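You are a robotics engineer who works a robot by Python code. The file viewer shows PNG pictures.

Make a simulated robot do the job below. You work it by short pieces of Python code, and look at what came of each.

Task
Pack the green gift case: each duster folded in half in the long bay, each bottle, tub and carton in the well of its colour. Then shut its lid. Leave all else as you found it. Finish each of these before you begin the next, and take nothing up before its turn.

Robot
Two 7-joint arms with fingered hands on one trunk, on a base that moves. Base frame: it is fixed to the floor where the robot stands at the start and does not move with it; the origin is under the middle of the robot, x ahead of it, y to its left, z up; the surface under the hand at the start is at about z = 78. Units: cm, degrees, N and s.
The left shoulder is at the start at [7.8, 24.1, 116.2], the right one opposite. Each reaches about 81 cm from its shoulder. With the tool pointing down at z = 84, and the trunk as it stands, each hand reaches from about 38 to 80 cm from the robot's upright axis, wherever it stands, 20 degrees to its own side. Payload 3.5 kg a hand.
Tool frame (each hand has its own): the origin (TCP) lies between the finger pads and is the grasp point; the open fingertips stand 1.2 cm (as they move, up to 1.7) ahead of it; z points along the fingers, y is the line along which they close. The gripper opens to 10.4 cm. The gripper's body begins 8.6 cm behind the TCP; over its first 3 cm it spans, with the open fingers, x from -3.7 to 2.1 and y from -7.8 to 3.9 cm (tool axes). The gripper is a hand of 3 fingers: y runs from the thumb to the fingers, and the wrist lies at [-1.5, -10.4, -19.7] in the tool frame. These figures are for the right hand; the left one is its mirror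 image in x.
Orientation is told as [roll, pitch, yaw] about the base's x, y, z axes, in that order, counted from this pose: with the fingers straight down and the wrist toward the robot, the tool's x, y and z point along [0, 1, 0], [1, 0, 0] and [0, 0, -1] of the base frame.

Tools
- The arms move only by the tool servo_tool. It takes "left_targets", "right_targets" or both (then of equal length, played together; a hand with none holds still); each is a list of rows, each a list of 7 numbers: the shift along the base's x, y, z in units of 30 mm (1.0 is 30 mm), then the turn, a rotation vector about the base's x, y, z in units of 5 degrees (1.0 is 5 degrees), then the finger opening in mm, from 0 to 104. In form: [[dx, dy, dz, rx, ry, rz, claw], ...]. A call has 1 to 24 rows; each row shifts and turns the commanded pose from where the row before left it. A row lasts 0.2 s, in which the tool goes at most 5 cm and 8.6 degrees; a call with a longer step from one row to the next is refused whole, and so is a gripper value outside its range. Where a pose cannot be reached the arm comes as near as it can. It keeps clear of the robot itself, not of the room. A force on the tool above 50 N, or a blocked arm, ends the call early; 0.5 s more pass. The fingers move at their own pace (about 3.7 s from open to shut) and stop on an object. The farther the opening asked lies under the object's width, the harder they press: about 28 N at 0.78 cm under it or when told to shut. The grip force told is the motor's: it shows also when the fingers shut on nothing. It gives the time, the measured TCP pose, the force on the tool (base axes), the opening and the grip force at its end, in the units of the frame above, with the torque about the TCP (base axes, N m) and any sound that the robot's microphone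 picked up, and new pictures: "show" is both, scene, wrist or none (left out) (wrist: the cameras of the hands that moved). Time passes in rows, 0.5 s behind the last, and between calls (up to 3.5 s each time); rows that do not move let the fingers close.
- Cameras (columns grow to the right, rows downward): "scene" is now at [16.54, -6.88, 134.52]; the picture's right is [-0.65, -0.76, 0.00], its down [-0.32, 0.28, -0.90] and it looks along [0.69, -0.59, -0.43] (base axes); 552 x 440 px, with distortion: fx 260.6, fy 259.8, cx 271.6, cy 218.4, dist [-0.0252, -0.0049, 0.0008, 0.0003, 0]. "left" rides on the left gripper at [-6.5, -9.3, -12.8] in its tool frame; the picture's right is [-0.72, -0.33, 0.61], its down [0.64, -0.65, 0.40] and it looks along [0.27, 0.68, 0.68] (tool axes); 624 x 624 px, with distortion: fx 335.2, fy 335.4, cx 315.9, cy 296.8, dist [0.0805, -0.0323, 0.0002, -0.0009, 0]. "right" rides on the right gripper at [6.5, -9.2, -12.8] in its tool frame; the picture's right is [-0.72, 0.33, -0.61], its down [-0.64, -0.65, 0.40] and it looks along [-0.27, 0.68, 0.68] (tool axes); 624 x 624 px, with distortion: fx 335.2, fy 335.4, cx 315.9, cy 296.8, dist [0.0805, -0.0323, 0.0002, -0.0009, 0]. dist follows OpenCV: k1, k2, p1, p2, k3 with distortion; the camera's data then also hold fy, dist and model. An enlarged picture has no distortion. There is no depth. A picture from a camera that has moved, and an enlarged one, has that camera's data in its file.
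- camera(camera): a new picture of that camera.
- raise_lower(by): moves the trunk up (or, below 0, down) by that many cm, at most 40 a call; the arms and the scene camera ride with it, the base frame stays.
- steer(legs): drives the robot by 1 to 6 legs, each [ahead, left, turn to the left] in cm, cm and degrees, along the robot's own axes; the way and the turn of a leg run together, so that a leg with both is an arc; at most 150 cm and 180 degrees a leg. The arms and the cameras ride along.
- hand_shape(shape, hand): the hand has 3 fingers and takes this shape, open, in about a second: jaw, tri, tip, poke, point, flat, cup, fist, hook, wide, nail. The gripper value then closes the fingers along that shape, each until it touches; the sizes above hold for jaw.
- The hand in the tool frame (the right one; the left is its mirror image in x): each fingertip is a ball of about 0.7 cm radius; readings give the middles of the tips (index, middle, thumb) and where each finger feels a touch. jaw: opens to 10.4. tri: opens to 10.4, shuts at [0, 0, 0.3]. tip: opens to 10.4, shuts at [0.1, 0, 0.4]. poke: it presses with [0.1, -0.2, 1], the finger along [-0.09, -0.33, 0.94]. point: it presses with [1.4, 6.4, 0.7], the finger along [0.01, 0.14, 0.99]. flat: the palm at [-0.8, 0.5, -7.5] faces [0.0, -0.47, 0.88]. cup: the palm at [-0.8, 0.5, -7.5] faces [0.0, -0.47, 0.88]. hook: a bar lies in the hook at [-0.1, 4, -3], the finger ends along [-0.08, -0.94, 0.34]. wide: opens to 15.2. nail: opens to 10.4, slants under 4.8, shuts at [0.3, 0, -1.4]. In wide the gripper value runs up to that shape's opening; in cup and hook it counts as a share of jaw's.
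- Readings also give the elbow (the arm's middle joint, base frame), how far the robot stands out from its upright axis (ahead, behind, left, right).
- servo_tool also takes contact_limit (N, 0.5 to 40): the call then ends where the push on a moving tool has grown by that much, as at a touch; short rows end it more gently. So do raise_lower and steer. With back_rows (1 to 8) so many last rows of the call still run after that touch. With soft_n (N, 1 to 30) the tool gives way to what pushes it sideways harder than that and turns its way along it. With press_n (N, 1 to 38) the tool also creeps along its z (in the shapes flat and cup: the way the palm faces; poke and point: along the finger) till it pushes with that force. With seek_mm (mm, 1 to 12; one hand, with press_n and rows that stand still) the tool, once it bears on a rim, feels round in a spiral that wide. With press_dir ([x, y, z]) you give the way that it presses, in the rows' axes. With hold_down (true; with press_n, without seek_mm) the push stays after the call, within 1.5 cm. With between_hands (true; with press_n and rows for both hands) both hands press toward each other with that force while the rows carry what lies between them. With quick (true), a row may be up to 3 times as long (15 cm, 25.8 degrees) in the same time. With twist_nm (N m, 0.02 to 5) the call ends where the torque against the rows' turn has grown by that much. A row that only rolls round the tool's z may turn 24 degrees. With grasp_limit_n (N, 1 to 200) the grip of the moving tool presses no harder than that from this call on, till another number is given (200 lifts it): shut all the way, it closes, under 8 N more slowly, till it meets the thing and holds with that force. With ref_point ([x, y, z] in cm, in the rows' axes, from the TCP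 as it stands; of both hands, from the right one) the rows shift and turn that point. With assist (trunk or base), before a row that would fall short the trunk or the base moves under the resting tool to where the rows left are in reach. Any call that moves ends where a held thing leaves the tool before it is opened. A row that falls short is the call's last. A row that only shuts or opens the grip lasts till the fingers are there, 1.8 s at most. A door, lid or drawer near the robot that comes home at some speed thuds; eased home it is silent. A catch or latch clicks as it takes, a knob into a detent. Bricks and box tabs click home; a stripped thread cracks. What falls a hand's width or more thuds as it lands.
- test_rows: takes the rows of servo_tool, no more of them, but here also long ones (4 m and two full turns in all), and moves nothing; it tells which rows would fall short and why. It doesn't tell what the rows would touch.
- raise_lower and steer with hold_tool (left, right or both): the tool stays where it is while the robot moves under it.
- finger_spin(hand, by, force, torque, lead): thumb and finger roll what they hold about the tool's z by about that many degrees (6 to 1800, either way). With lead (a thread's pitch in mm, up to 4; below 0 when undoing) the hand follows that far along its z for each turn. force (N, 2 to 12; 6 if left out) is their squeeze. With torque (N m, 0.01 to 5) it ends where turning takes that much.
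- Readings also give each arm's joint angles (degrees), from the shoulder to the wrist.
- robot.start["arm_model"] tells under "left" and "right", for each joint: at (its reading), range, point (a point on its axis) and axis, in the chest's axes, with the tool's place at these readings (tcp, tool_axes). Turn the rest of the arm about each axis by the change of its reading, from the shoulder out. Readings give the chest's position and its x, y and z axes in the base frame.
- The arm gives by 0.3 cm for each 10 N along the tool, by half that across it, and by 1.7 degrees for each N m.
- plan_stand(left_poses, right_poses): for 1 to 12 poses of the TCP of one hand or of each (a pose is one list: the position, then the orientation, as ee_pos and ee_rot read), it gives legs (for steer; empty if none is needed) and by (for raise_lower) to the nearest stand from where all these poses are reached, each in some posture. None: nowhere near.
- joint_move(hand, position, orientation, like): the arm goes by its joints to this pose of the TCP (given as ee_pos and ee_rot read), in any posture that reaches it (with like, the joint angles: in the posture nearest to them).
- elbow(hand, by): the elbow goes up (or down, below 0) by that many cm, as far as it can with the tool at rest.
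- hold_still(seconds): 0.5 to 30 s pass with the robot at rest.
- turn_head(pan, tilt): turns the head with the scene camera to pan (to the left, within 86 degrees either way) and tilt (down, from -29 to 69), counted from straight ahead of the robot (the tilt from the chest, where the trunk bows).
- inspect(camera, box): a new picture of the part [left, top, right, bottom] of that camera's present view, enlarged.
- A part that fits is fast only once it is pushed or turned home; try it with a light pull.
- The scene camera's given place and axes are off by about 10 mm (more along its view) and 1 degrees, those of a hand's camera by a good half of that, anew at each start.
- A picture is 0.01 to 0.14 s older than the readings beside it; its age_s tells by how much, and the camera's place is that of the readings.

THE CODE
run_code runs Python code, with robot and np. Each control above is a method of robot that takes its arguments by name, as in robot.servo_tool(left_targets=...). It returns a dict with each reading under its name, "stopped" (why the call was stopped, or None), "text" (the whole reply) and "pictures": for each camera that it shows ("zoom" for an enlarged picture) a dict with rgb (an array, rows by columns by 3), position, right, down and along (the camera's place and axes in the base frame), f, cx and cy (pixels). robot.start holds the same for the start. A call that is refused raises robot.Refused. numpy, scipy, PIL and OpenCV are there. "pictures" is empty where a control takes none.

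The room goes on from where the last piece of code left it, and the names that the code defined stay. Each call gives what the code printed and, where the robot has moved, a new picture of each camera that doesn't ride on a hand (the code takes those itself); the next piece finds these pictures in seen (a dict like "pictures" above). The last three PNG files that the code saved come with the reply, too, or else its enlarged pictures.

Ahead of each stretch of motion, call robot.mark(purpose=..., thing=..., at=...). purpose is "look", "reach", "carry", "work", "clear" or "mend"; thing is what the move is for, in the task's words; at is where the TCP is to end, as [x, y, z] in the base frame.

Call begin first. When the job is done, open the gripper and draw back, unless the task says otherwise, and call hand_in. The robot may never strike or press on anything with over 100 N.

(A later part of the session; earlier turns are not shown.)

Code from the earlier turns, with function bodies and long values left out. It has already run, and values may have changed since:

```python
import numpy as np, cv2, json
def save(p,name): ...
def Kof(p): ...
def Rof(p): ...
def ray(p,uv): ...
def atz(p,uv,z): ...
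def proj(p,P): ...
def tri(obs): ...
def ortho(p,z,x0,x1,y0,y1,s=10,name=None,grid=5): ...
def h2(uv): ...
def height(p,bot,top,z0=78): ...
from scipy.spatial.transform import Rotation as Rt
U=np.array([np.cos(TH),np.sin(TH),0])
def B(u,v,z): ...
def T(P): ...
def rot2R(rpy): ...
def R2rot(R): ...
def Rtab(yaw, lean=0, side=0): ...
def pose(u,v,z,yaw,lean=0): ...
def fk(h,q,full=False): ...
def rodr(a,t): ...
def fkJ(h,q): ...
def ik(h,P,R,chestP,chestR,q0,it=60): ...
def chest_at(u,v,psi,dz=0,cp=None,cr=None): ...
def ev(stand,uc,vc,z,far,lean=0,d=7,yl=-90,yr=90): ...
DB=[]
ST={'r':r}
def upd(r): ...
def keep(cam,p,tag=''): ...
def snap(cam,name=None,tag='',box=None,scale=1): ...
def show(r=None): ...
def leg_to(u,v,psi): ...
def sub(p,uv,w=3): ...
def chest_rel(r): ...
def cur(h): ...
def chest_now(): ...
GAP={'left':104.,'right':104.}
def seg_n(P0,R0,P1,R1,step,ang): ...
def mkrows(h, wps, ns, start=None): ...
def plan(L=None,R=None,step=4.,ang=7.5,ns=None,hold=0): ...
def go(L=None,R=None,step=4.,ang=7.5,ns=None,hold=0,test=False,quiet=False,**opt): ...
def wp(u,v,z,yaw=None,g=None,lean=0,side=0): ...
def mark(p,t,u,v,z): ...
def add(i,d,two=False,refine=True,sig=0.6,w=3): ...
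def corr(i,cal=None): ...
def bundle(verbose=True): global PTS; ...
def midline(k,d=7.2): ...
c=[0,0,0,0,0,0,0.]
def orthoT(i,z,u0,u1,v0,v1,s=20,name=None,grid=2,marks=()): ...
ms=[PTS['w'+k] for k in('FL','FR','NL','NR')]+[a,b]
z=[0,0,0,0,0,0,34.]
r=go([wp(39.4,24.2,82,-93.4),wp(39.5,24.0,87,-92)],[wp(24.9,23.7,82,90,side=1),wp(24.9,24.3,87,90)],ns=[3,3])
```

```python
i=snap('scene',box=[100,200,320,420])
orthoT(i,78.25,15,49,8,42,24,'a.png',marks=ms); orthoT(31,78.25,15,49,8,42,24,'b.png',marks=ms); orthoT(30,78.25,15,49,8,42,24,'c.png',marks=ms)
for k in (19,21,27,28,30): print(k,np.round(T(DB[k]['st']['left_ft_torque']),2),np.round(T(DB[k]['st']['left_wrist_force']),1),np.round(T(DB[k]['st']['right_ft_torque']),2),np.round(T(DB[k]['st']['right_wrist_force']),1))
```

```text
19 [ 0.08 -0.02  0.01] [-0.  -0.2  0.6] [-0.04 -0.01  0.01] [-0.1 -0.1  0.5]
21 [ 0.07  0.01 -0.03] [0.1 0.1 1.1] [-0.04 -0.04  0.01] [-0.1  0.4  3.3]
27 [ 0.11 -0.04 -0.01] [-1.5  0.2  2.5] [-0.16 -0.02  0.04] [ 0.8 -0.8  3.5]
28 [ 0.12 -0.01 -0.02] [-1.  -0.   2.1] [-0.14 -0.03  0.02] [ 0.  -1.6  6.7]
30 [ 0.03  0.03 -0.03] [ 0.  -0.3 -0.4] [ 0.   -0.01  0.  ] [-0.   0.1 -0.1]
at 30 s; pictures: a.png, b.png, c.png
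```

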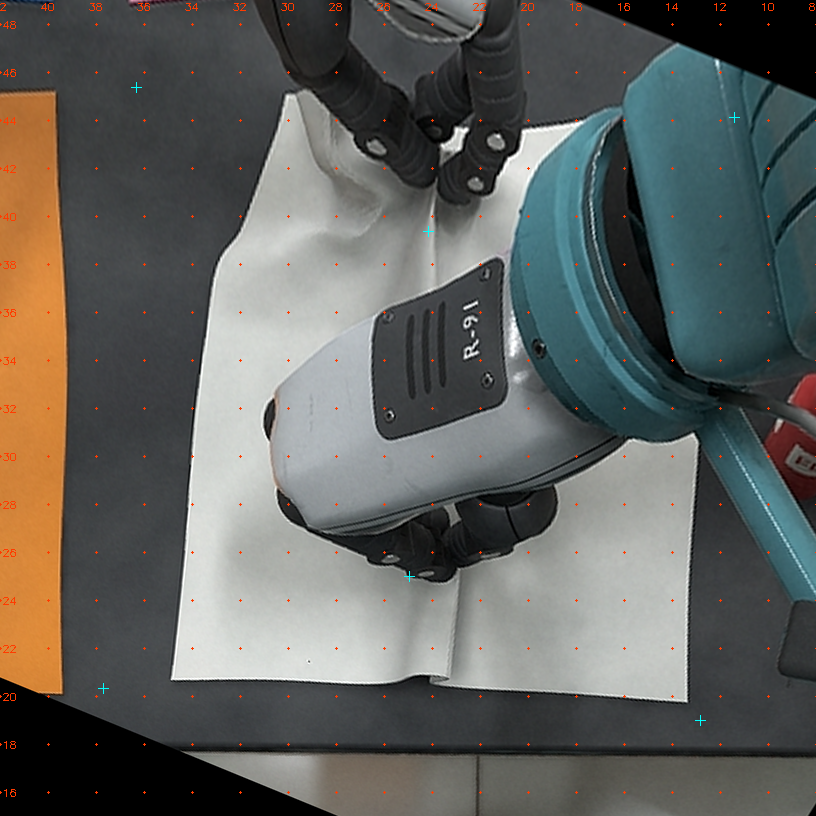

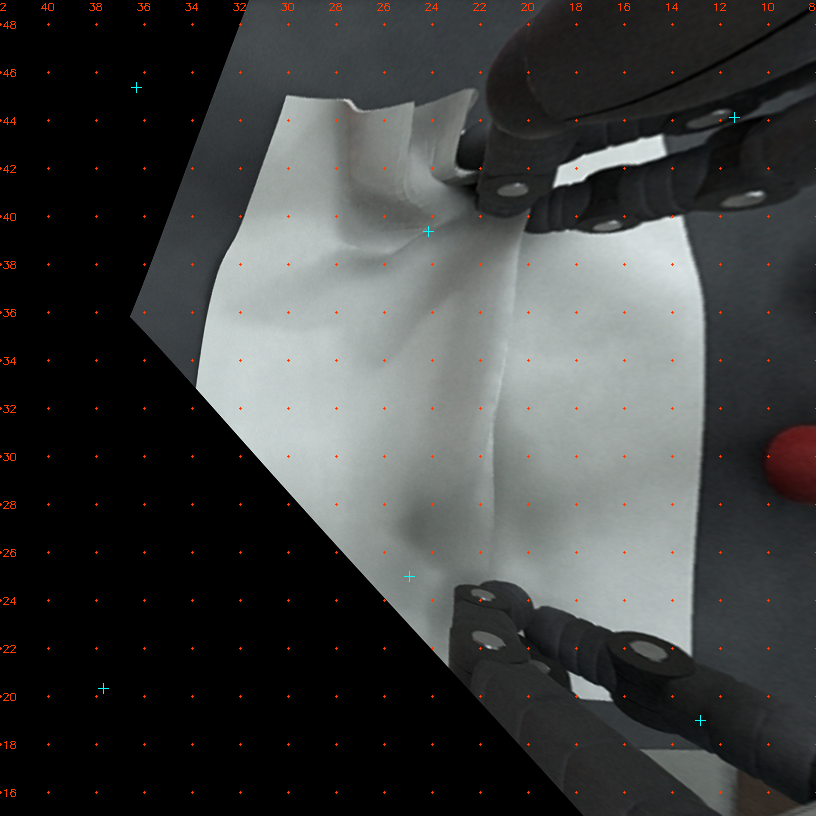

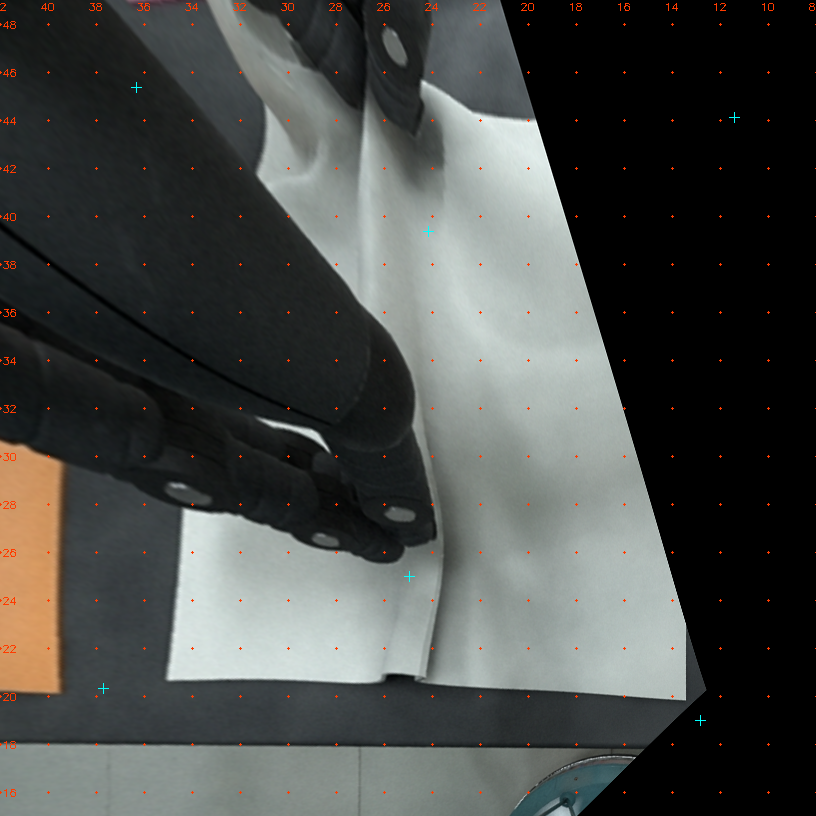

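```python
mark('mend','white duster',25.0,23.8,79.2)
r=go(R=[wp(25,23.8,81.2,90,52,side=0.5),wp(25,23.8,79.45,90,52,side=0.5)],ns=[7,2],grasp_limit_n=16)
t0=T(r['right_ft_torque']); f0=T(r['right_wrist_force'])
z=[0,0,0,0,0,0,52.]
r=upd(robot.servo_tool(right_targets=[z]*7,press_n=12)); show(); print(r['right_fingertips'],t0,T(r['right_ft_torque'])-t0,T(r['right_wrist_force'])-f0)
print(snap('right','c.png'))
```

```text
t 32.4 stopped: None | base [-8.  23.3] 0.3 chest [  1.7  23.2 106.5]
  left [39.46 24.12 82.4 ] rpy [  0.    0.  -93.5] F [ 0.2 -0.3  0. ] gap 0.16 grip 28.1 q [85, 29, -72, 104, 89, -67, -24]
  right [24.9  23.77 79.44] rpy [ 0.3 -0.4 89.9] F [0.1 0.  0.5] gap 4.95 grip 0.1 q [99, 32, -100, 135, 66, -48, 19]
  > right joints allow a turn about the tool's z of: [10.0, -120.0]
t 34.2 stopped: None | base [-8.  23.3] 0.3 chest [  1.6  23.2 106.5]
  left [39.42 24.11 82.41] rpy [  0.    0.  -93.5] F [-0.3 -0.3 -0.4] gap 0.16 grip 28.1 q [85, 29, -72, 104, 89, -67, -24]
  right [24.97 23.83 79.27] rpy [-0.2 -0.3 90. ] F [ 0.3 -1.2 11.9] gap 5.26 grip 0.1 q [98, 31, -100, 134, 65, -49, 19]
  > right joints allow a turn about the tool's z of: [10.0, -110.0]
[[0.59, 3.34, 0.37], [-1.08, 3.28, 0.42], [0.02, -3.5, 0.26]] [-0.04433211  0.00588765  0.02      ] [-0.26443334 -0.12278032 -0.06      ] [ 0.20157807 -1.19973592 11.4       ]
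33
at 34 s; pictures: scene, c.png
```

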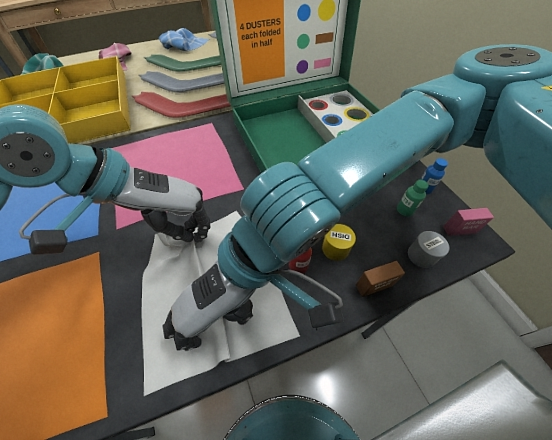

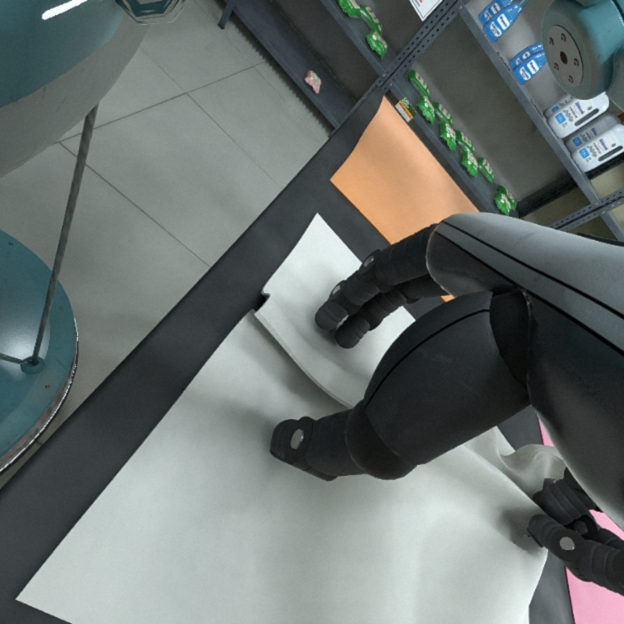

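```python
def rot_row(ang,g): return [0,0,0]+list(map(float,U*ang/5))+[float(g)]
def bal(h,t0,f0):
    r=ST['r']; t=T(r[h+'_ft_torque'])-t0; f=T(r[h+'_wrist_force'])-f0
    print(h,'F',np.round(f,1),'centre v',round((t[0]*100-1.1*f[1])/f[2],2),'u',round((-t[1]*100-1.1*f[0])/f[2],2),r[h+'_fingertips'])
r=upd(robot.servo_tool(right_targets=[rot_row(-0.9,52),z,z,z],press_n=12)); bal('right',t0,f0)
z2=[0,0,0,0,0,0,26.]
r=upd(robot.servo_tool(right_targets=[z2]*4,press_n=12)); show(); bal('right',t0,f0)
print(snap('right','c.png'),snap('left','b.png'))
```

```text
right F [-0.8 -1.2 11.7] centre v 0.39 u 0.62 [[0.59, 3.34, 0.37], [-1.08, 3.28, 0.42], [-0.03, -3.24, 0.36]]
t 37.2 stopped: None | base [-8.  23.3] 0.3 chest [  1.6  23.2 106.5]
  left [39.42 24.15 82.43] rpy [  0.1  -0.1 -93.5] F [ 0.5 -0.8 -0.4] gap 0.16 grip 27.5 q [85, 29, -72, 104, 89, -67, -24]
  right [24.95 24.01 79.05] rpy [-0.1 -0.2 90.1] F [-1.   3.5 12.1] gap 2.03 grip 3.0 q [98, 31, -100, 134, 64, -49, 19]
  > right joints allow a turn about the tool's z of: [10.0, -110.0]
right F [-1.1  3.4 11.6] centre v 1.26 u 1.01 [[0.51, 1.13, 0.19], [-1.09, 1.72, 0.18], [-0.06, -0.91, 0.08]]
34 35
at 37 s; pictures: scene, c.png, b.png
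```

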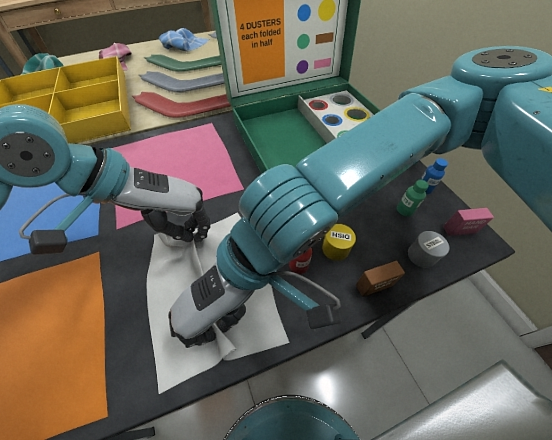

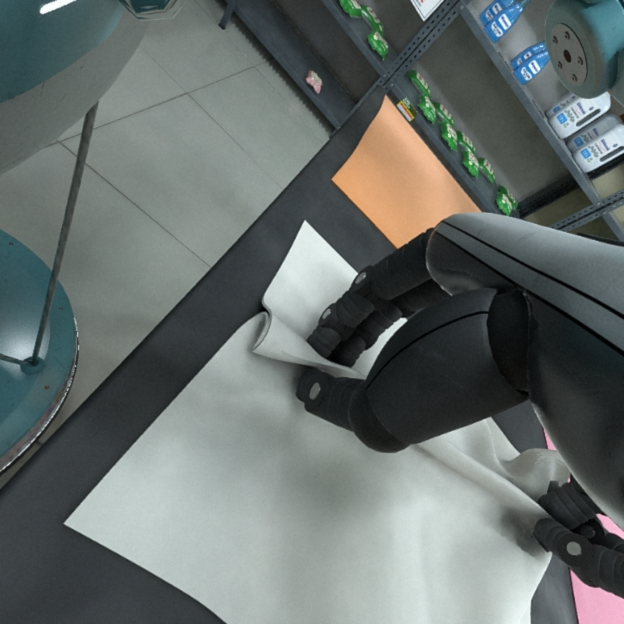

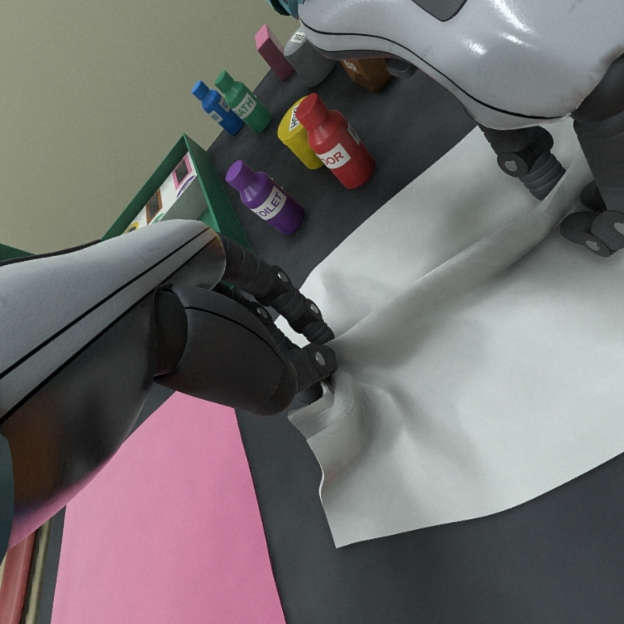

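```python
r=upd(robot.servo_tool(right_targets=[c]*2,press_n=6)); GAP['right']=0.; show(); print(r['right_fingertips'])
print(snap('right','a.png',box=[220,270,420,470],scale=1.3))
if not r['stopped']:
    mark('carry','white duster',39.4,24.0,93)
    r=go([wp(39.5,24.1,83.5,-93),wp(39.6,24.0,88,-91)],[wp(24.9,24,82.5,90),wp(24.9,24.0,88,90)],ns=[3,3])
    print(r['left_fingertips'],r['right_fingertips'])
    print(snap('right','c.png'),snap('left','b.png'))
```

```text
t 38.4 stopped: None | base [-8.  23.3] 0.3 chest [  1.6  23.2 106.5]
  left [39.42 24.14 82.44] rpy [  0.1  -0.1 -93.5] F [-0.1 -0.8 -0.5] gap 0.16 grip 28.2 q [85, 29, -72, 104, 89, -67, -24]
  right [24.92 23.94 79.13] rpy [ 0.1  0.  90. ] F [-1.1  2.4  7.2] gap 1.25 grip 15.6 q [98, 31, -100, 134, 65, -49, 19]
  > right joints allow a turn about the tool's z of: [10.0, -110.0]
[[0.51, 1.17, 0.28], [-1.01, 1.07, 0.19], [0.08, -0.55, -0.01]]
36
t 40.1 stopped: None | base [-8.  23.3] 0.3 chest [  1.7  23.2 106.5]
  left [39.6  24.   87.95] rpy [  0.1   0.  -90.9] F [-0.3 -0.6 -0.6] gap 0.16 grip 27.9 q [91, 28, -68, 105, 92, -72, -18]
  right [24.87 23.78 87.74] rpy [ 0.1  0.5 90. ] F [ 0.3 -0.2 -0.4] gap 1.01 grip 16.2 q [109, 31, -90, 136, 83, -54, 18]
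  > left joints allow a turn about the tool's z of: [150.0, -70.0]
  > right joints allow a turn about the tool's z of: [20.0, -200.0]
[[-0.68, 1.31, 0.28], [1.02, -1.0, -0.19], [-0.31, -0.09, 0.03]] [[0.48, 0.92, 0.33], [-1.06, 0.97, 0.25], [0.16, -0.6, 0.09]]
37 38
at 41 s; pictures: scene, a.png, c.png, b.png
```

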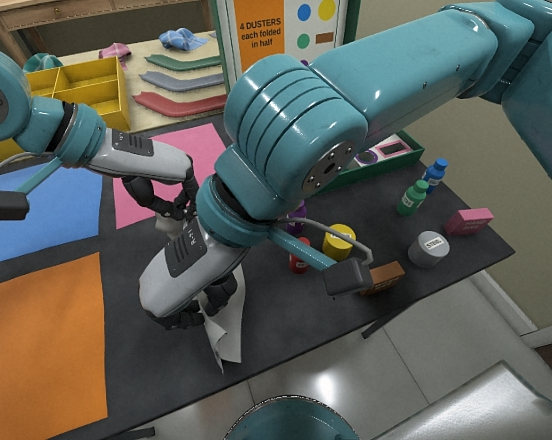

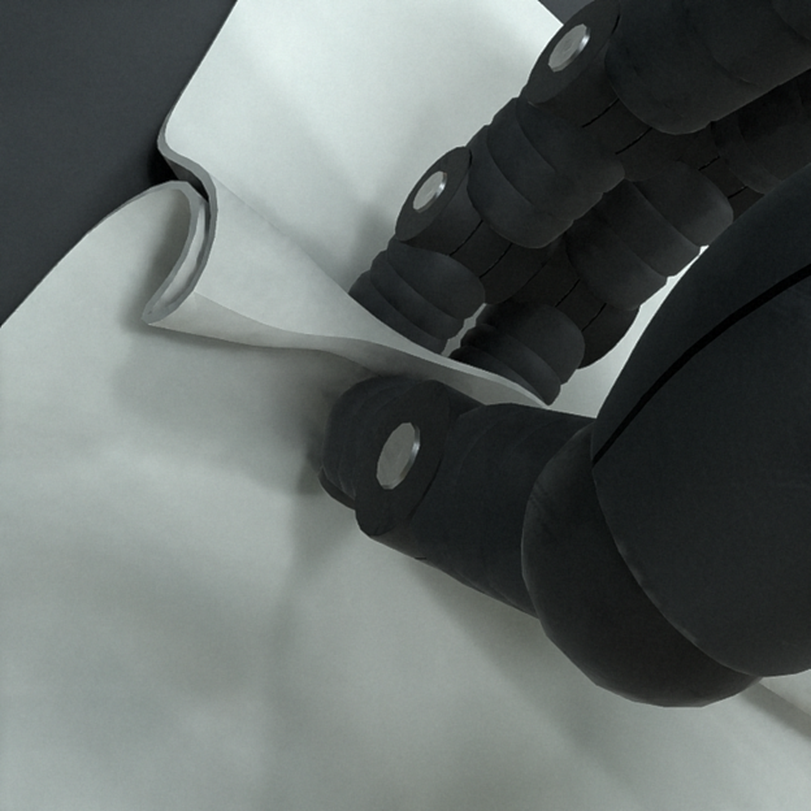

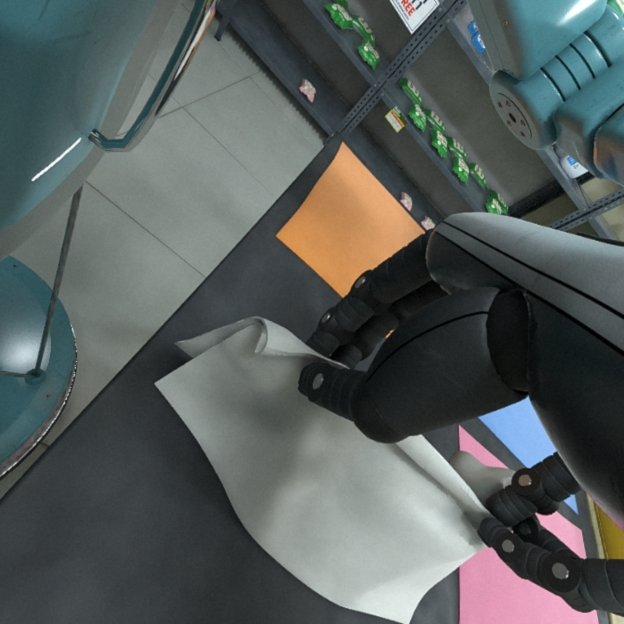

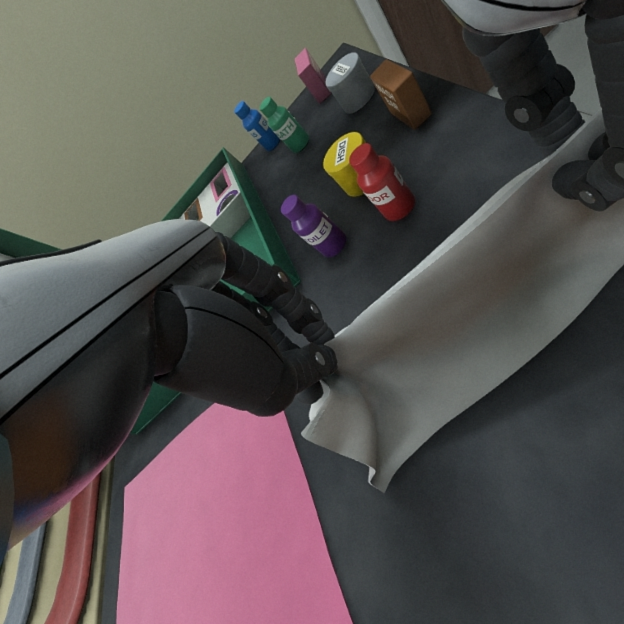

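```python
def atv(i,uv,v):
    p=corr(i); o=T(p['position']); d=T(ray(p,uv)); return o+d*(v-o[1])/d[1]
def atzT(i,uv,z): return T(atz(corr(i),uv,z))
for uv in [(0,250),(40,225),(78,187),(130,115),(170,55),(200,5),(75,360)]: print(uv,np.round(atv(37,uv,23.3),1),np.round(atv(37,uv,19),1))
def triT(obs): X,res=tri([(corr(i),uv) for i,uv in obs]); return np.round(T(X),2),res
print('FL top out',triT([(4,h2((68,741))),(11,h2((309,740))),(9,(3,262)),(13,(3,206))]))
print('FR top out',triT([(4,h2((1064,703))),(11,h2((1052,509))),(3,(42,559)),(13,(278,414)),(9,(240,427))]))
print('BL top in',triT([(4,h2((90,148))),(11,h2((89,283)))]))
print('div back top',triT([(4,h2((487,143))),(11,h2((428,208))),(13,(282,207)),(3,(206,289))]))
print('div front top',triT([(4,h2((605,713))),(11,h2((723,604))),(13,(178,327))]))
print('floor BL',triT([(4,h2((97,214))),(11,h2((122,344)))]),'floor BR',triT([(4,h2((473,203))),(11,h2((419,271)))]))
print('FL bottom',triT([(4,h2((80,807))),(11,h2((311,809)))]))
for uu in (43,50,60,70):
  pass
print([np.round(atzT(4,h2(q),82.7),2) for q in [(80,735),(90,148),(480,145),(597,712),(810,128),(1052,695)]])
```

```text
(0, 250) [ 9.6 23.3 79.3] [13.9 19.  90. ]
(40, 225) [11.4 23.3 83.9] [14.7 19.  92.3]
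(78, 187) [12.5 23.3 88. ] [15.3 19.  94.3]
(130, 115) [13.5 23.3 92.5] [15.8 19.  96.5]
(170, 55) [14.  23.3 94.8] [16.  19.  97.7]
(200, 5) [14.2 23.3 96.3] [16.1 19.  98.4]
(75, 360) [15.  23.3 70.4] [16.5 19.  85.6]
FL top out (array([42.26,  6.9 , 82.63]), array([0.12, 0.03, 0.09, 0.06]))
FR top out (array([ 41.85, -26.11,  82.31]), array([0.19, 0.24, 0.19, 0.36, 0.23]))
BL top in (array([71.5 ,  6.18, 82.69]), array([0.03, 0.03]))
div back top (array([ 71.25, -11.27,  82.22]), array([0.13, 0.14, 0.15, 0.12]))
div front top (array([ 42.7 , -10.92,  82.26]), array([0.09, 0.03, 0.08]))
floor BL (array([67.98,  5.89, 81.84]), array([0.21, 0.21])) floor BR (array([ 71.32, -10.97,  78.83]), array([0.02, 0.02]))
FL bottom (array([42.11,  6.9 , 78.49]), array([0.03, 0.03]))
[array([42.55,  6.53, 82.7 ]), array([71.54,  6.19, 82.7 ]), array([ 70.72, -10.73,  82.7 ]), array([ 42.42, -10.47,  82.7 ]), array([ 70.98, -25.33,  82.7 ]), array([ 42.18, -25.65,  82.7 ])]
at 41 s; pictures: none, as the robot has not moved
```

```python
print('handle',triT([(37,(97,135)),(30,(108,62)),(15,(101,163)),(17,(72,150))]))
print('rod top',triT([(37,(79,187)),(30,(88,142)),(15,(72,212)),(17,(58,205))]))
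print('rod foot',triT([(37,(38,374)),(30,(30,373)),(15,(49,353)),(17,(21,394))]))
for uv in [(0,250),(40,225),(78,187),(130,115)]: print(uv,np.round(atv(37,uv,28),1),np.round(atv(37,uv,33),1))
for uc in (57,60,63,66):
    rr=robot.plan_stand(left_poses=[pose(uc+7.3,-7.5,80,-90),pose(uc+7.3,10,91,-90)],right_poses=[pose(uc-7.3,-7.5,80,90),pose(uc-7.3,10,91,90)]); print(uc,rr['text'])
```

```text
handle (array([ 7.39, 31.84, 81.08]), array([0.13, 0.06, 0.15, 0.12]))
rod top (array([ 6.99, 31.59, 74.89]), array([0.61, 0.46, 1.64, 0.64]))
rod foot (array([ 8.37, 30.72, 27.15]), array([0.18, 0.04, 0.07, 0.11]))
(0, 250) [ 5.  28.  67.7] [ 0.1 33.  55.3]
(40, 225) [ 7.8 28.  74.8] [ 3.9 33.  65.2]
(78, 187) [ 9.5 28.  81.1] [ 6.3 33.  73.8]
(130, 115) [11. 28. 88.] [ 8.3 33.  83.4]
57 legs: [[15.0, -15.0, 0.0], [0.0, 0.0, -30.0]]
by: 10.0
60 legs: None
by: None
63 legs: None
by: None
66 legs: None
by: None
at 41 s; pictures: scene
```

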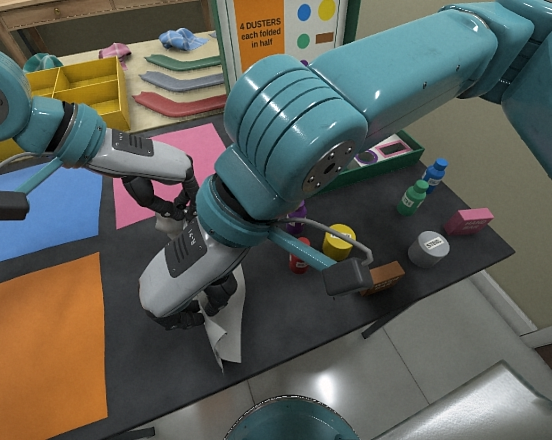

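```python
i=snap('right','a.png',box=[0,0,300,300],scale=1.3)
CP0,CR0=chest_rel(ST['r'])
def ev2(stand,uc,vc,z,lean,d=7.3):
    o=ev(stand,uc,vc,z,'L',lean,d); return [(x[0][1],x[0][3],x[1]) for x in o]
for st in [(-2,2,0),(-2,2,-5),(-2,5,-8),(-2,0,-5),(-2,2,-10)]:
    for lean in (0,10,20):
        print(st,lean,ev2(st,57,-7.5,80,lean),ev2(st,57,10,90,lean))
for st in [(-2,24,0),(-2,24,-8),(-2,20,0),(-2,16,-5),(-2,14,0),(-2,14,-5)]:
    for lean in (0,10,20):
        print(st,lean,ev2(st,61.7,24.3,79,lean,7),ev2(st,61.7,24.3,90,lean,7))
```

```text
(-2, 2, 0) 0 [(-17, 11, 1.8), (41, 98, 0.0)] [(14, 41, 0.0), (12, 83, 0.0)]
(-2, 2, 0) 10 [(-10, 28, 0.0), (44, 107, 0.0)] [(23, 61, 0.0), (14, 93, 0.0)]
(-2, 2, 0) 20 [(0, 52, 0.0), (47, 116, 0.0)] [(30, 75, 0.0), (16, 101, 0.0)]
(-2, 2, -5) 0 [(-11, 11, 0.2), (32, 92, 0.0)] [(26, 54, 0.0), (3, 75, 0.0)]
(-2, 2, -5) 10 [(5, 48, 0.0), (36, 101, 0.0)] [(34, 70, 0.0), (6, 86, 0.0)]
(-2, 2, -5) 20 [(11, 63, 0.0), (39, 110, 0.0)] [(39, 82, 0.0), (8, 95, 0.0)]
(-2, 5, -8) 0 [(-11, 11, 0.1), (30, 88, 0.0)] [(29, 59, 0.0), (3, 75, 0.0)]
(-2, 5, -8) 10 [(6, 48, 0.0), (35, 98, 0.0)] [(36, 74, 0.0), (7, 86, 0.0)]
(-2, 5, -8) 20 [(11, 64, 0.0), (39, 107, 0.0)] [(41, 85, 0.0), (9, 95, 0.0)]
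(-2, 0, -5) 0 [(-2, 26, 0.0), (29, 91, 0.0)] [(29, 55, 0.0), (-1, 71, 0.0)]
(-2, 0, -5) 10 [(9, 52, 0.0), (33, 101, 0.0)] [(36, 70, 0.0), (3, 82, 0.0)]
(-2, 0, -5) 20 [(15, 67, 0.0), (36, 109, 0.0)] [(42, 83, 0.0), (5, 92, 0.0)]
(-2, 2, -10) 0 [(9, 42, 0.0), (23, 84, 0.0)] [(37, 64, 0.0), (-6, 66, 0.0)]
(-2, 2, -10) 10 [(16, 60, 0.0), (27, 95, 0.0)] [(44, 78, 0.0), (-2, 78, 0.0)]
(-2, 2, -10) 20 [(21, 73, 0.0), (31, 104, 0.0)] [(49, 89, 0.0), (1, 88, 0.0)]
(-2, 24, 0) 0 [(-3, 19, 2.8), (19, 76, 0.0)] [(-3, 19, 2.6), (20, 77, 0.0)]
(-2, 24, 0) 10 [(-7, 11, 0.4), (23, 87, 0.0)] [(-7, 11, 0.2), (24, 88, 0.0)]
(-2, 24, 0) 20 [(8, 45, 0.0), (26, 96, 0.0)] [(10, 49, 0.0), (27, 98, 0.0)]
(-2, 24, -8) 0 [(3, 11, 0.3), (4, 60, 0.0)] [(3, 11, 0.1), (4, 62, 0.0)]
(-2, 24, -8) 10 [(19, 47, 0.0), (9, 74, 0.0)] [(20, 50, 0.0), (10, 76, 0.0)]
(-2, 24, -8) 20 [(26, 64, 0.0), (13, 85, 0.0)] [(27, 66, 0.0), (14, 87, 0.0)]
(-2, 20, 0) 0 [(-6, 6, 2.3), (13, 71, 0.0)] [(-3, 11, 2.0), (13, 72, 0.0)]
(-2, 20, 0) 10 [(1, 20, 0.0), (17, 82, 0.0)] [(4, 26, 0.0), (17, 84, 0.0)]
(-2, 20, 0) 20 [(15, 50, 0.0), (19, 92, 0.0)] [(16, 53, 0.0), (20, 94, 0.0)]
(-2, 16, -5) 0 [(7, 11, 0.5), (-5, 53, 0.0)] [(7, 11, 0.2), (-4, 55, 0.0)]
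(-2, 16, -5) 10 [(23, 47, 0.0), (0, 68, 0.0)] [(24, 49, 0.0), (1, 69, 0.0)]
(-2, 16, -5) 20 [(31, 64, 0.0), (4, 79, 0.0)] [(32, 66, 0.0), (5, 81, 0.0)]
(-2, 14, 0) 0 [(3, 11, 1.8), (2, 60, 0.0)] [(3, 11, 1.6), (2, 62, 0.0)]
(-2, 14, 0) 10 [(11, 30, 0.0), (6, 73, 0.0)] [(13, 34, 0.0), (6, 75, 0.0)]
(-2, 14, 0) 20 [(23, 54, 0.0), (8, 83, 0.0)] [(24, 57, 0.0), (9, 85, 0.0)]
(-2, 14, -5) 0 [(9, 11, 0.4), (-9, 48, 0.0)] [(9, 11, 0.2), (-9, 50, 0.0)]
(-2, 14, -5) 10 [(26, 47, 0.0), (-3, 64, 0.0)] [(27, 50, 0.0), (-3, 65, 0.0)]
(-2, 14, -5) 20 [(34, 64, 0.0), (0, 75, 0.0)] [(35, 67, 0.0), (1, 77, 0.0)]
at 41 s; pictures: a.png
```

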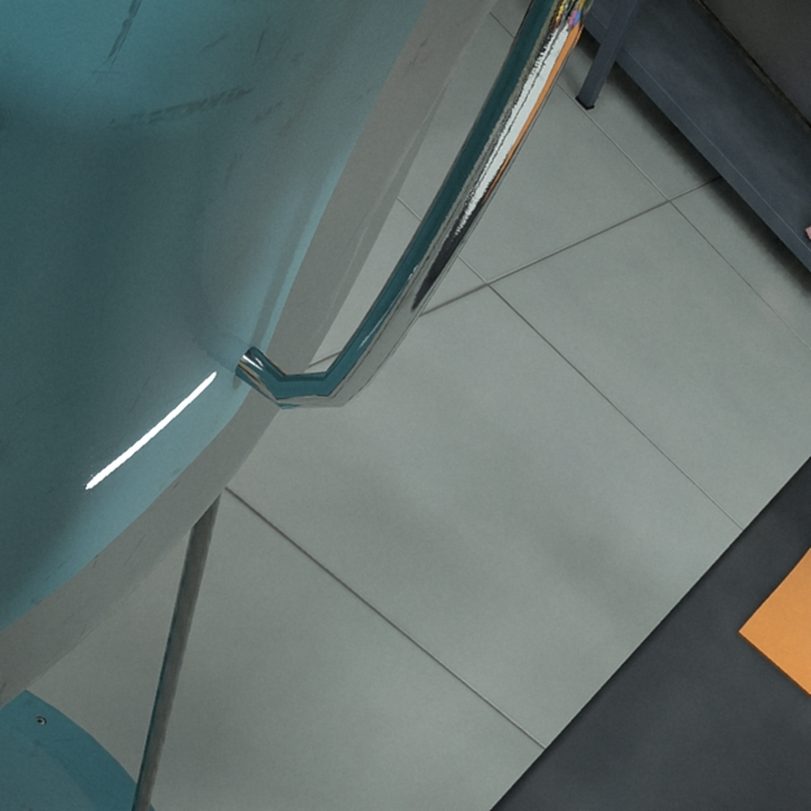

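```python
def base_T():
    x,y,hd=ST['r']['robot x, y, heading']; p=T([x,y,0]); return p[0],p[1],hd+19
def pre(w,stand):
    # pose now that becomes w after driving to stand
    u0,v0,p0=base_T(); Rz=Rt.from_euler('z',p0-stand[2],degrees=True).as_matrix()
    return (B(u0,v0,0)+Rz@(w[0]-B(stand[0],stand[1],0)),Rz@w[1],w[2])
BAY=(-2.5,3,-5)
mark('carry','white duster',64.2,-7.5,80.5)
Lw=[wp(41,24.8,91,-90,lean=1),pre(wp(64.2,10.5,92,-90,lean=10),BAY)]; Rw=[wp(26.3,24.7,91,90,lean=1),pre(wp(49.5,10.5,92,90,lean=10),BAY)]
go(Lw,Rw,step=[2,3],test=True)
```

```text
9 rows; every row is in reach
left fingertips at the last pose, as now bent (base frame): [[65.7, 15.0, 91.6], [67.8, 16.8, 92.3], [66.3, 16.3, 91.9]]
right fingertips at the last pose, as now bent (base frame): [[52.2, 20.6, 91.5], [53.7, 20.3, 91.8], [52.1, 19.0, 91.8]]
at 41 s; pictures: scene
```

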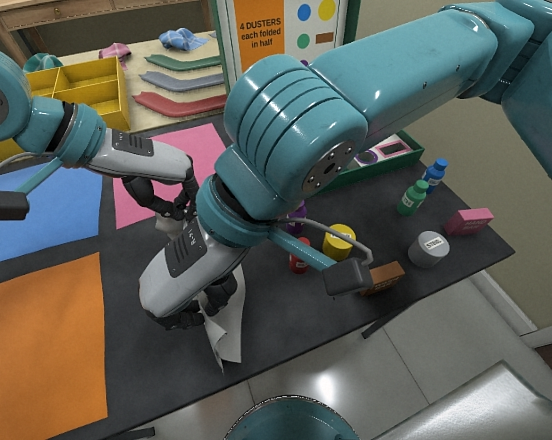

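```python
print('wall',atzT(7,h2((1000,652)),0),atzT(7,h2((895,540)),0))
r=go(Lw,Rw,step=[2,3]); print(r['stands out'])
print(snap('right','c.png'),snap('left','b.png'))
```

```text
wall [ -5.03762033 -91.74830872   0.        ] [ 27.65210821 -89.39244818   0.        ]
t 43.4 stopped: None | base [-8.  23.3] 0.3 chest [  1.7  23.2 106.5]
  left [57.74 36.9  91.99] rpy [  9.7   0.2 -84.6] F [-1.4 -1.   0.1] gap 0.12 grip 28.4 q [98, 29, -62, 67, 97, -78, -53]
  right [43.15 35.51 91.96] rpy [-10.    0.   95.4] F [ 0.5 -0.5  0.5] gap 0.97 grip 16.1 q [110, 7, -85, 85, 97, -58, -21]
  > left joints allow a turn about the tool's z of: [30.0, -90.0]
  > right joints allow a turn about the tool's z of: [140.0, -60.0]
[69.0, 24.0, 44.0, 31.0]
40 41
at 44 s; pictures: scene, c.png, b.png
```

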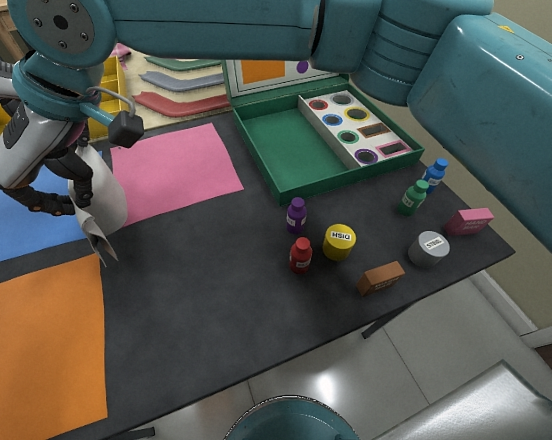

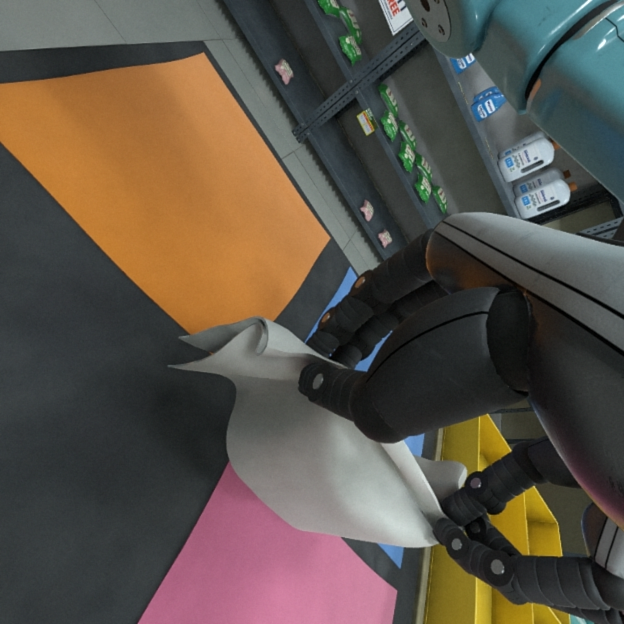

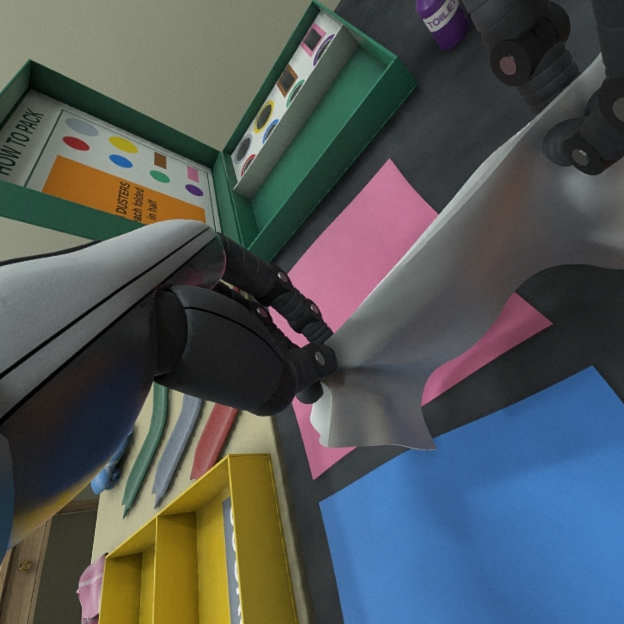

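```python
r=upd(robot.steer(legs=[leg_to(*BAY)])); show(); keep('scene',r['pictures']['scene'])
print(snap('right','c.png'),snap('left','b.png'))
```

```text
t 48.4 stopped: None | base [-2.5  3.1] -5.2 chest [  7.1   2.  106.5]
  left [64.16 10.66 91.98] rpy [  9.7   0.2 -89.7] F [-1.1 -0.8 -0.3] gap 0.12 grip 28.2 q [98, 29, -62, 67, 96, -78, -53]
  right [49.55 10.57 91.9 ] rpy [-10.1  -0.1  90.1] F [0.3 0.  0.5] gap 0.97 grip 15.5 q [110, 7, -85, 85, 97, -58, -21]
43 44
at 49 s; pictures: scene, c.png, b.png
```

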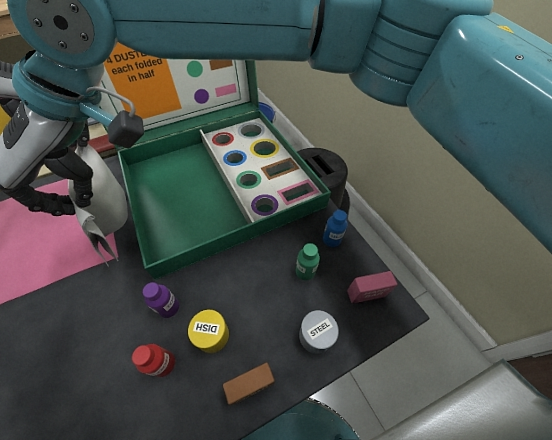

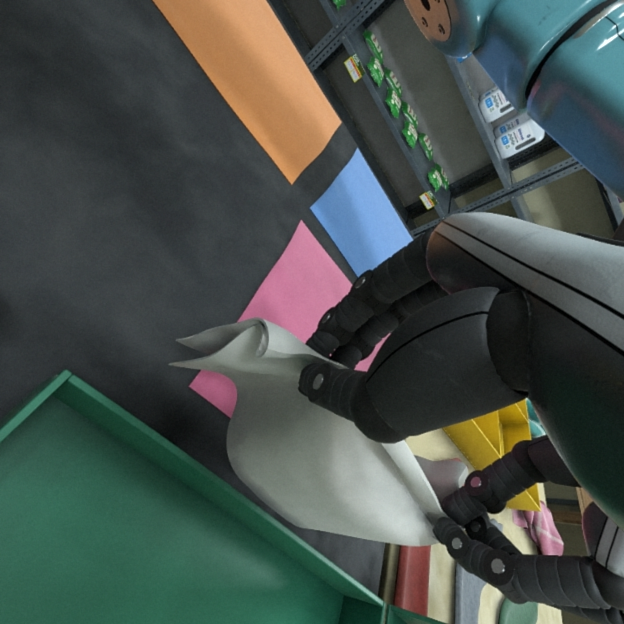

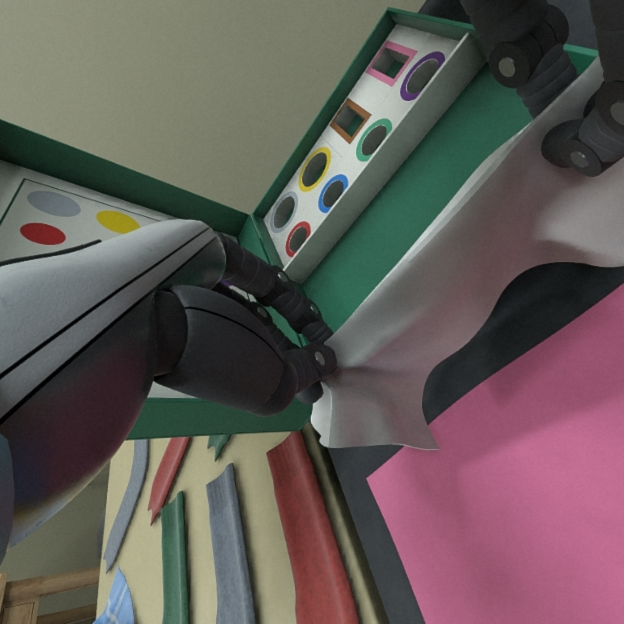

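```python
i=snap('scene','a.png',box=[30,130,190,290],scale=1.6)
print(triT([(42,(107,266)),(43,(176,340))]),triT([(42,(118,261)),(43,(168,365))]))
print('left far corner',np.round(atv(44,(438,450),13),1),np.round(atzT(44,(438,450),82),1))
print('FL top',np.round(atzT(42,(143,268),82.6),2),np.round(atzT(43,(66,370),82.6),2),'pink NR',np.round(atzT(43,(189,386),78.3),2),'pink FR',np.round(atzT(44,(366,478),78.3),2),'pink NL',np.round(atzT(43,(302,220),78.3),2))
```

```text
(array([45.58, 12.05, 81.94]), array([0.11, 0.11])) (array([46.43, 10.81, 80.98]), array([0.04, 0.04]))
left far corner [68.  13.  76.5] [65.4 14.5 82. ]
FL top [42.32  7.12 82.6 ] [42.24  6.88 82.6 ] pink NR [49.37 11.66 78.3 ] pink FR [74.35 12.02 78.3 ] pink NL [49.03 36.62 78.3 ]
at 50 s; pictures: a.png
```

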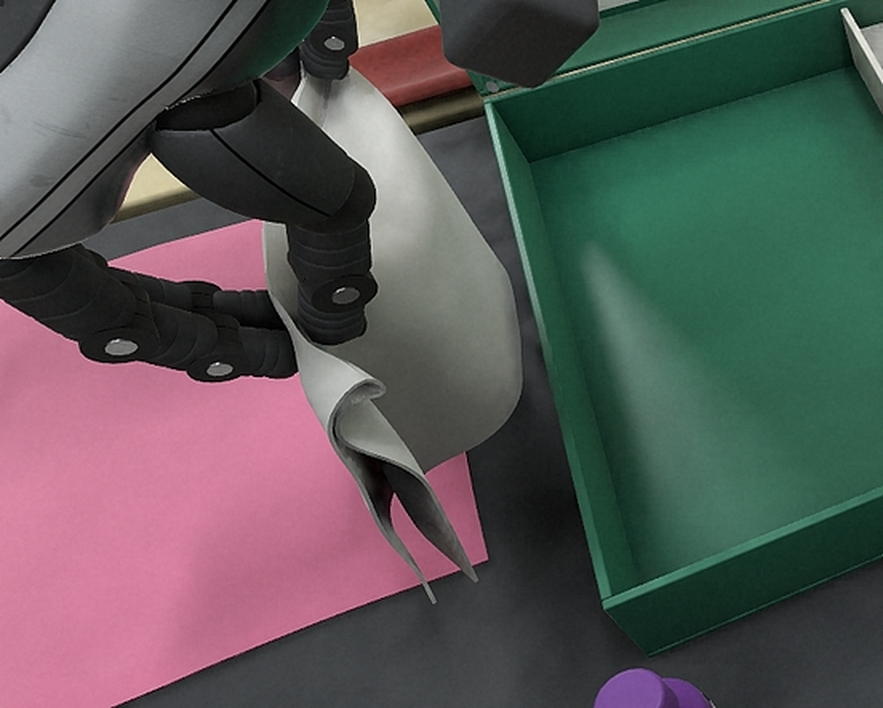

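```python
def pair(path,uL=64.2,uR=49.4,lean=10,g=None):
    return [wp(uL,v,z,-90,g,lean) for v,z in path],[wp(uR,v,z,90,g,lean) for v,z in path]
Lw,Rw=pair([(8.5,89.8),(5,89),(1.5,87),(-1.5,84.8)])
go(Lw,Rw,step=1.6,test=True)
r=go(Lw,Rw,step=1.6)
print(snap('right','c.png'),snap('left','b.png'),snap('scene','a.png',box=[90,110,290,290],scale=1.6))
```

```text
11 rows; every row is in reach
left fingertips at the last pose, as now bent (base frame): [[59.2, -23.3, 84.4], [61.4, -21.7, 85.2], [59.9, -22.2, 84.8]]
right fingertips at the last pose, as now bent (base frame): [[46.1, -16.4, 84.4], [47.6, -16.9, 84.7], [46.0, -18.0, 84.7]]
t 53.0 stopped: None | base [-2.5  3. ] -5.2 chest [  7.2   2.  106.4]
  left [64.14 -1.53 84.76] rpy [ 10.1   0.  -89.8] F [-1.4 -0.8 -0.5] gap 0.12 grip 28.3 q [93, 12, -66, 58, 88, -68, -49]
  right [49.38 -1.57 84.79] rpy [-10.1  -0.1  90.1] F [0.9 0.2 0.1] gap 0.59 grip 15.9 q [101, 28, -87, 100, 95, -54, -30]
  > left joints allow a turn about the tool's z of: [20.0, -90.0]
  > right joints allow a turn about the tool's z of: [180.0, -150.0]
46 47 48
at 53 s; pictures: scene, c.png, b.png, a.png
```

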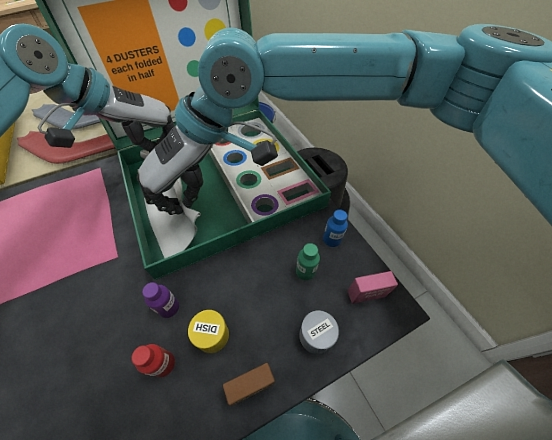

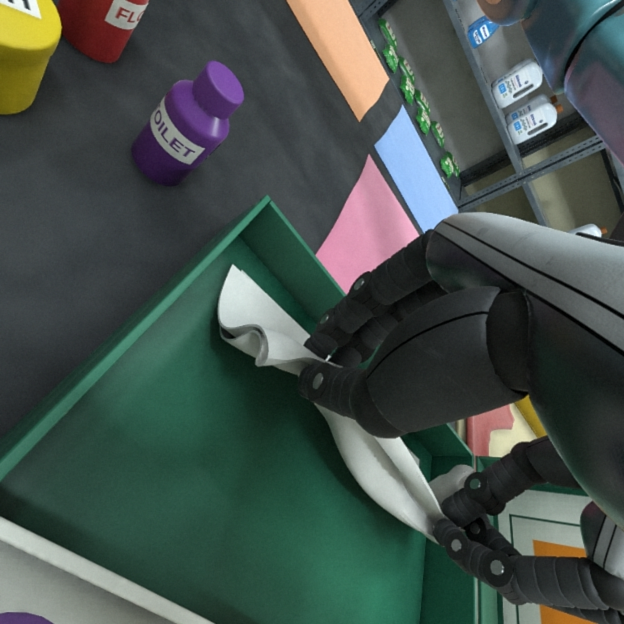

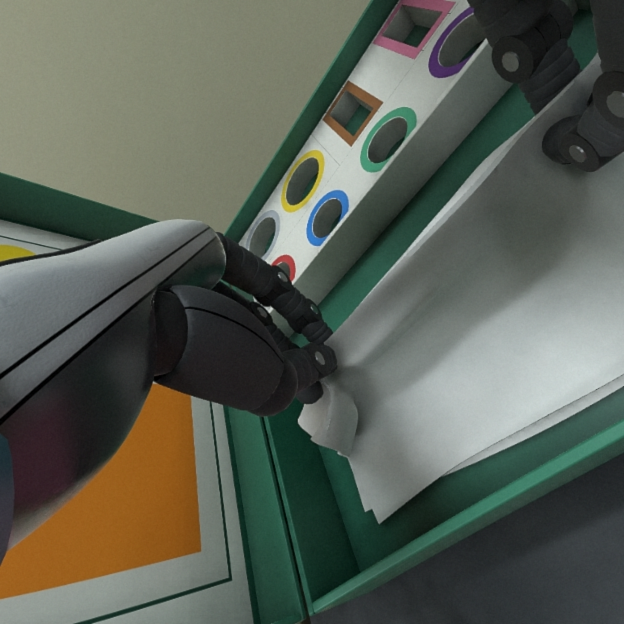

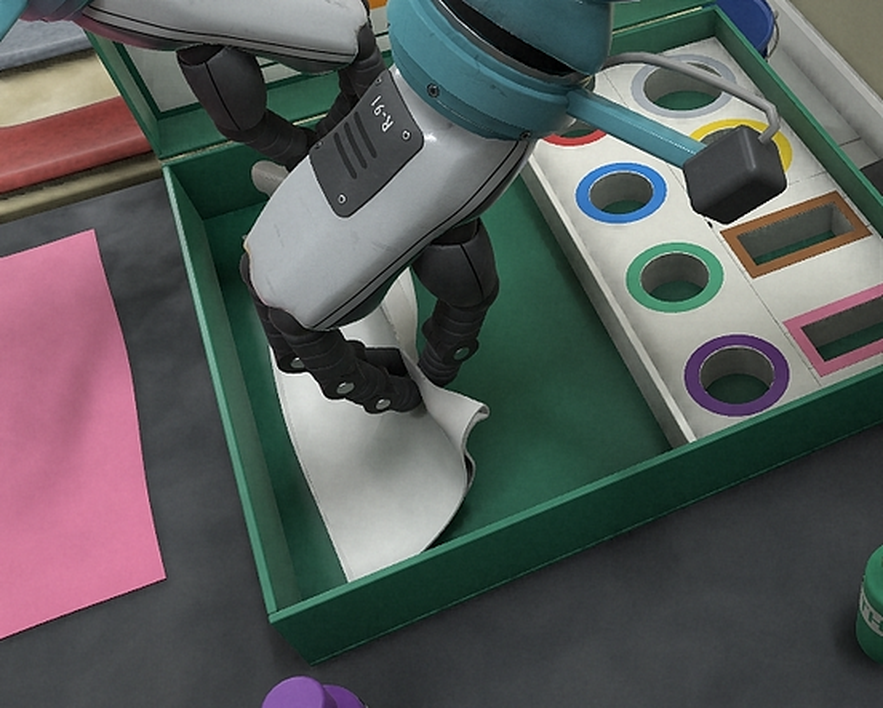

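```python
for uv in [(379,524),(364,511),(450,473),(540,424),(622,380)]: print(np.round(atzT(47,uv,79.0),1))
print(np.round(atzT(46,(232,263),79.0),1))
i=snap('left','b.png',box=[260,330,460,530],scale=1.4)
```

```text
[68.9  4.6 79. ]
[69.5  3.7 79. ]
[63.5  4.5 79. ]
[58.6  4.8 79. ]
[55.2  5.  79. ]
[44.   4.1 79. ]
at 53 s; pictures: b.png
```

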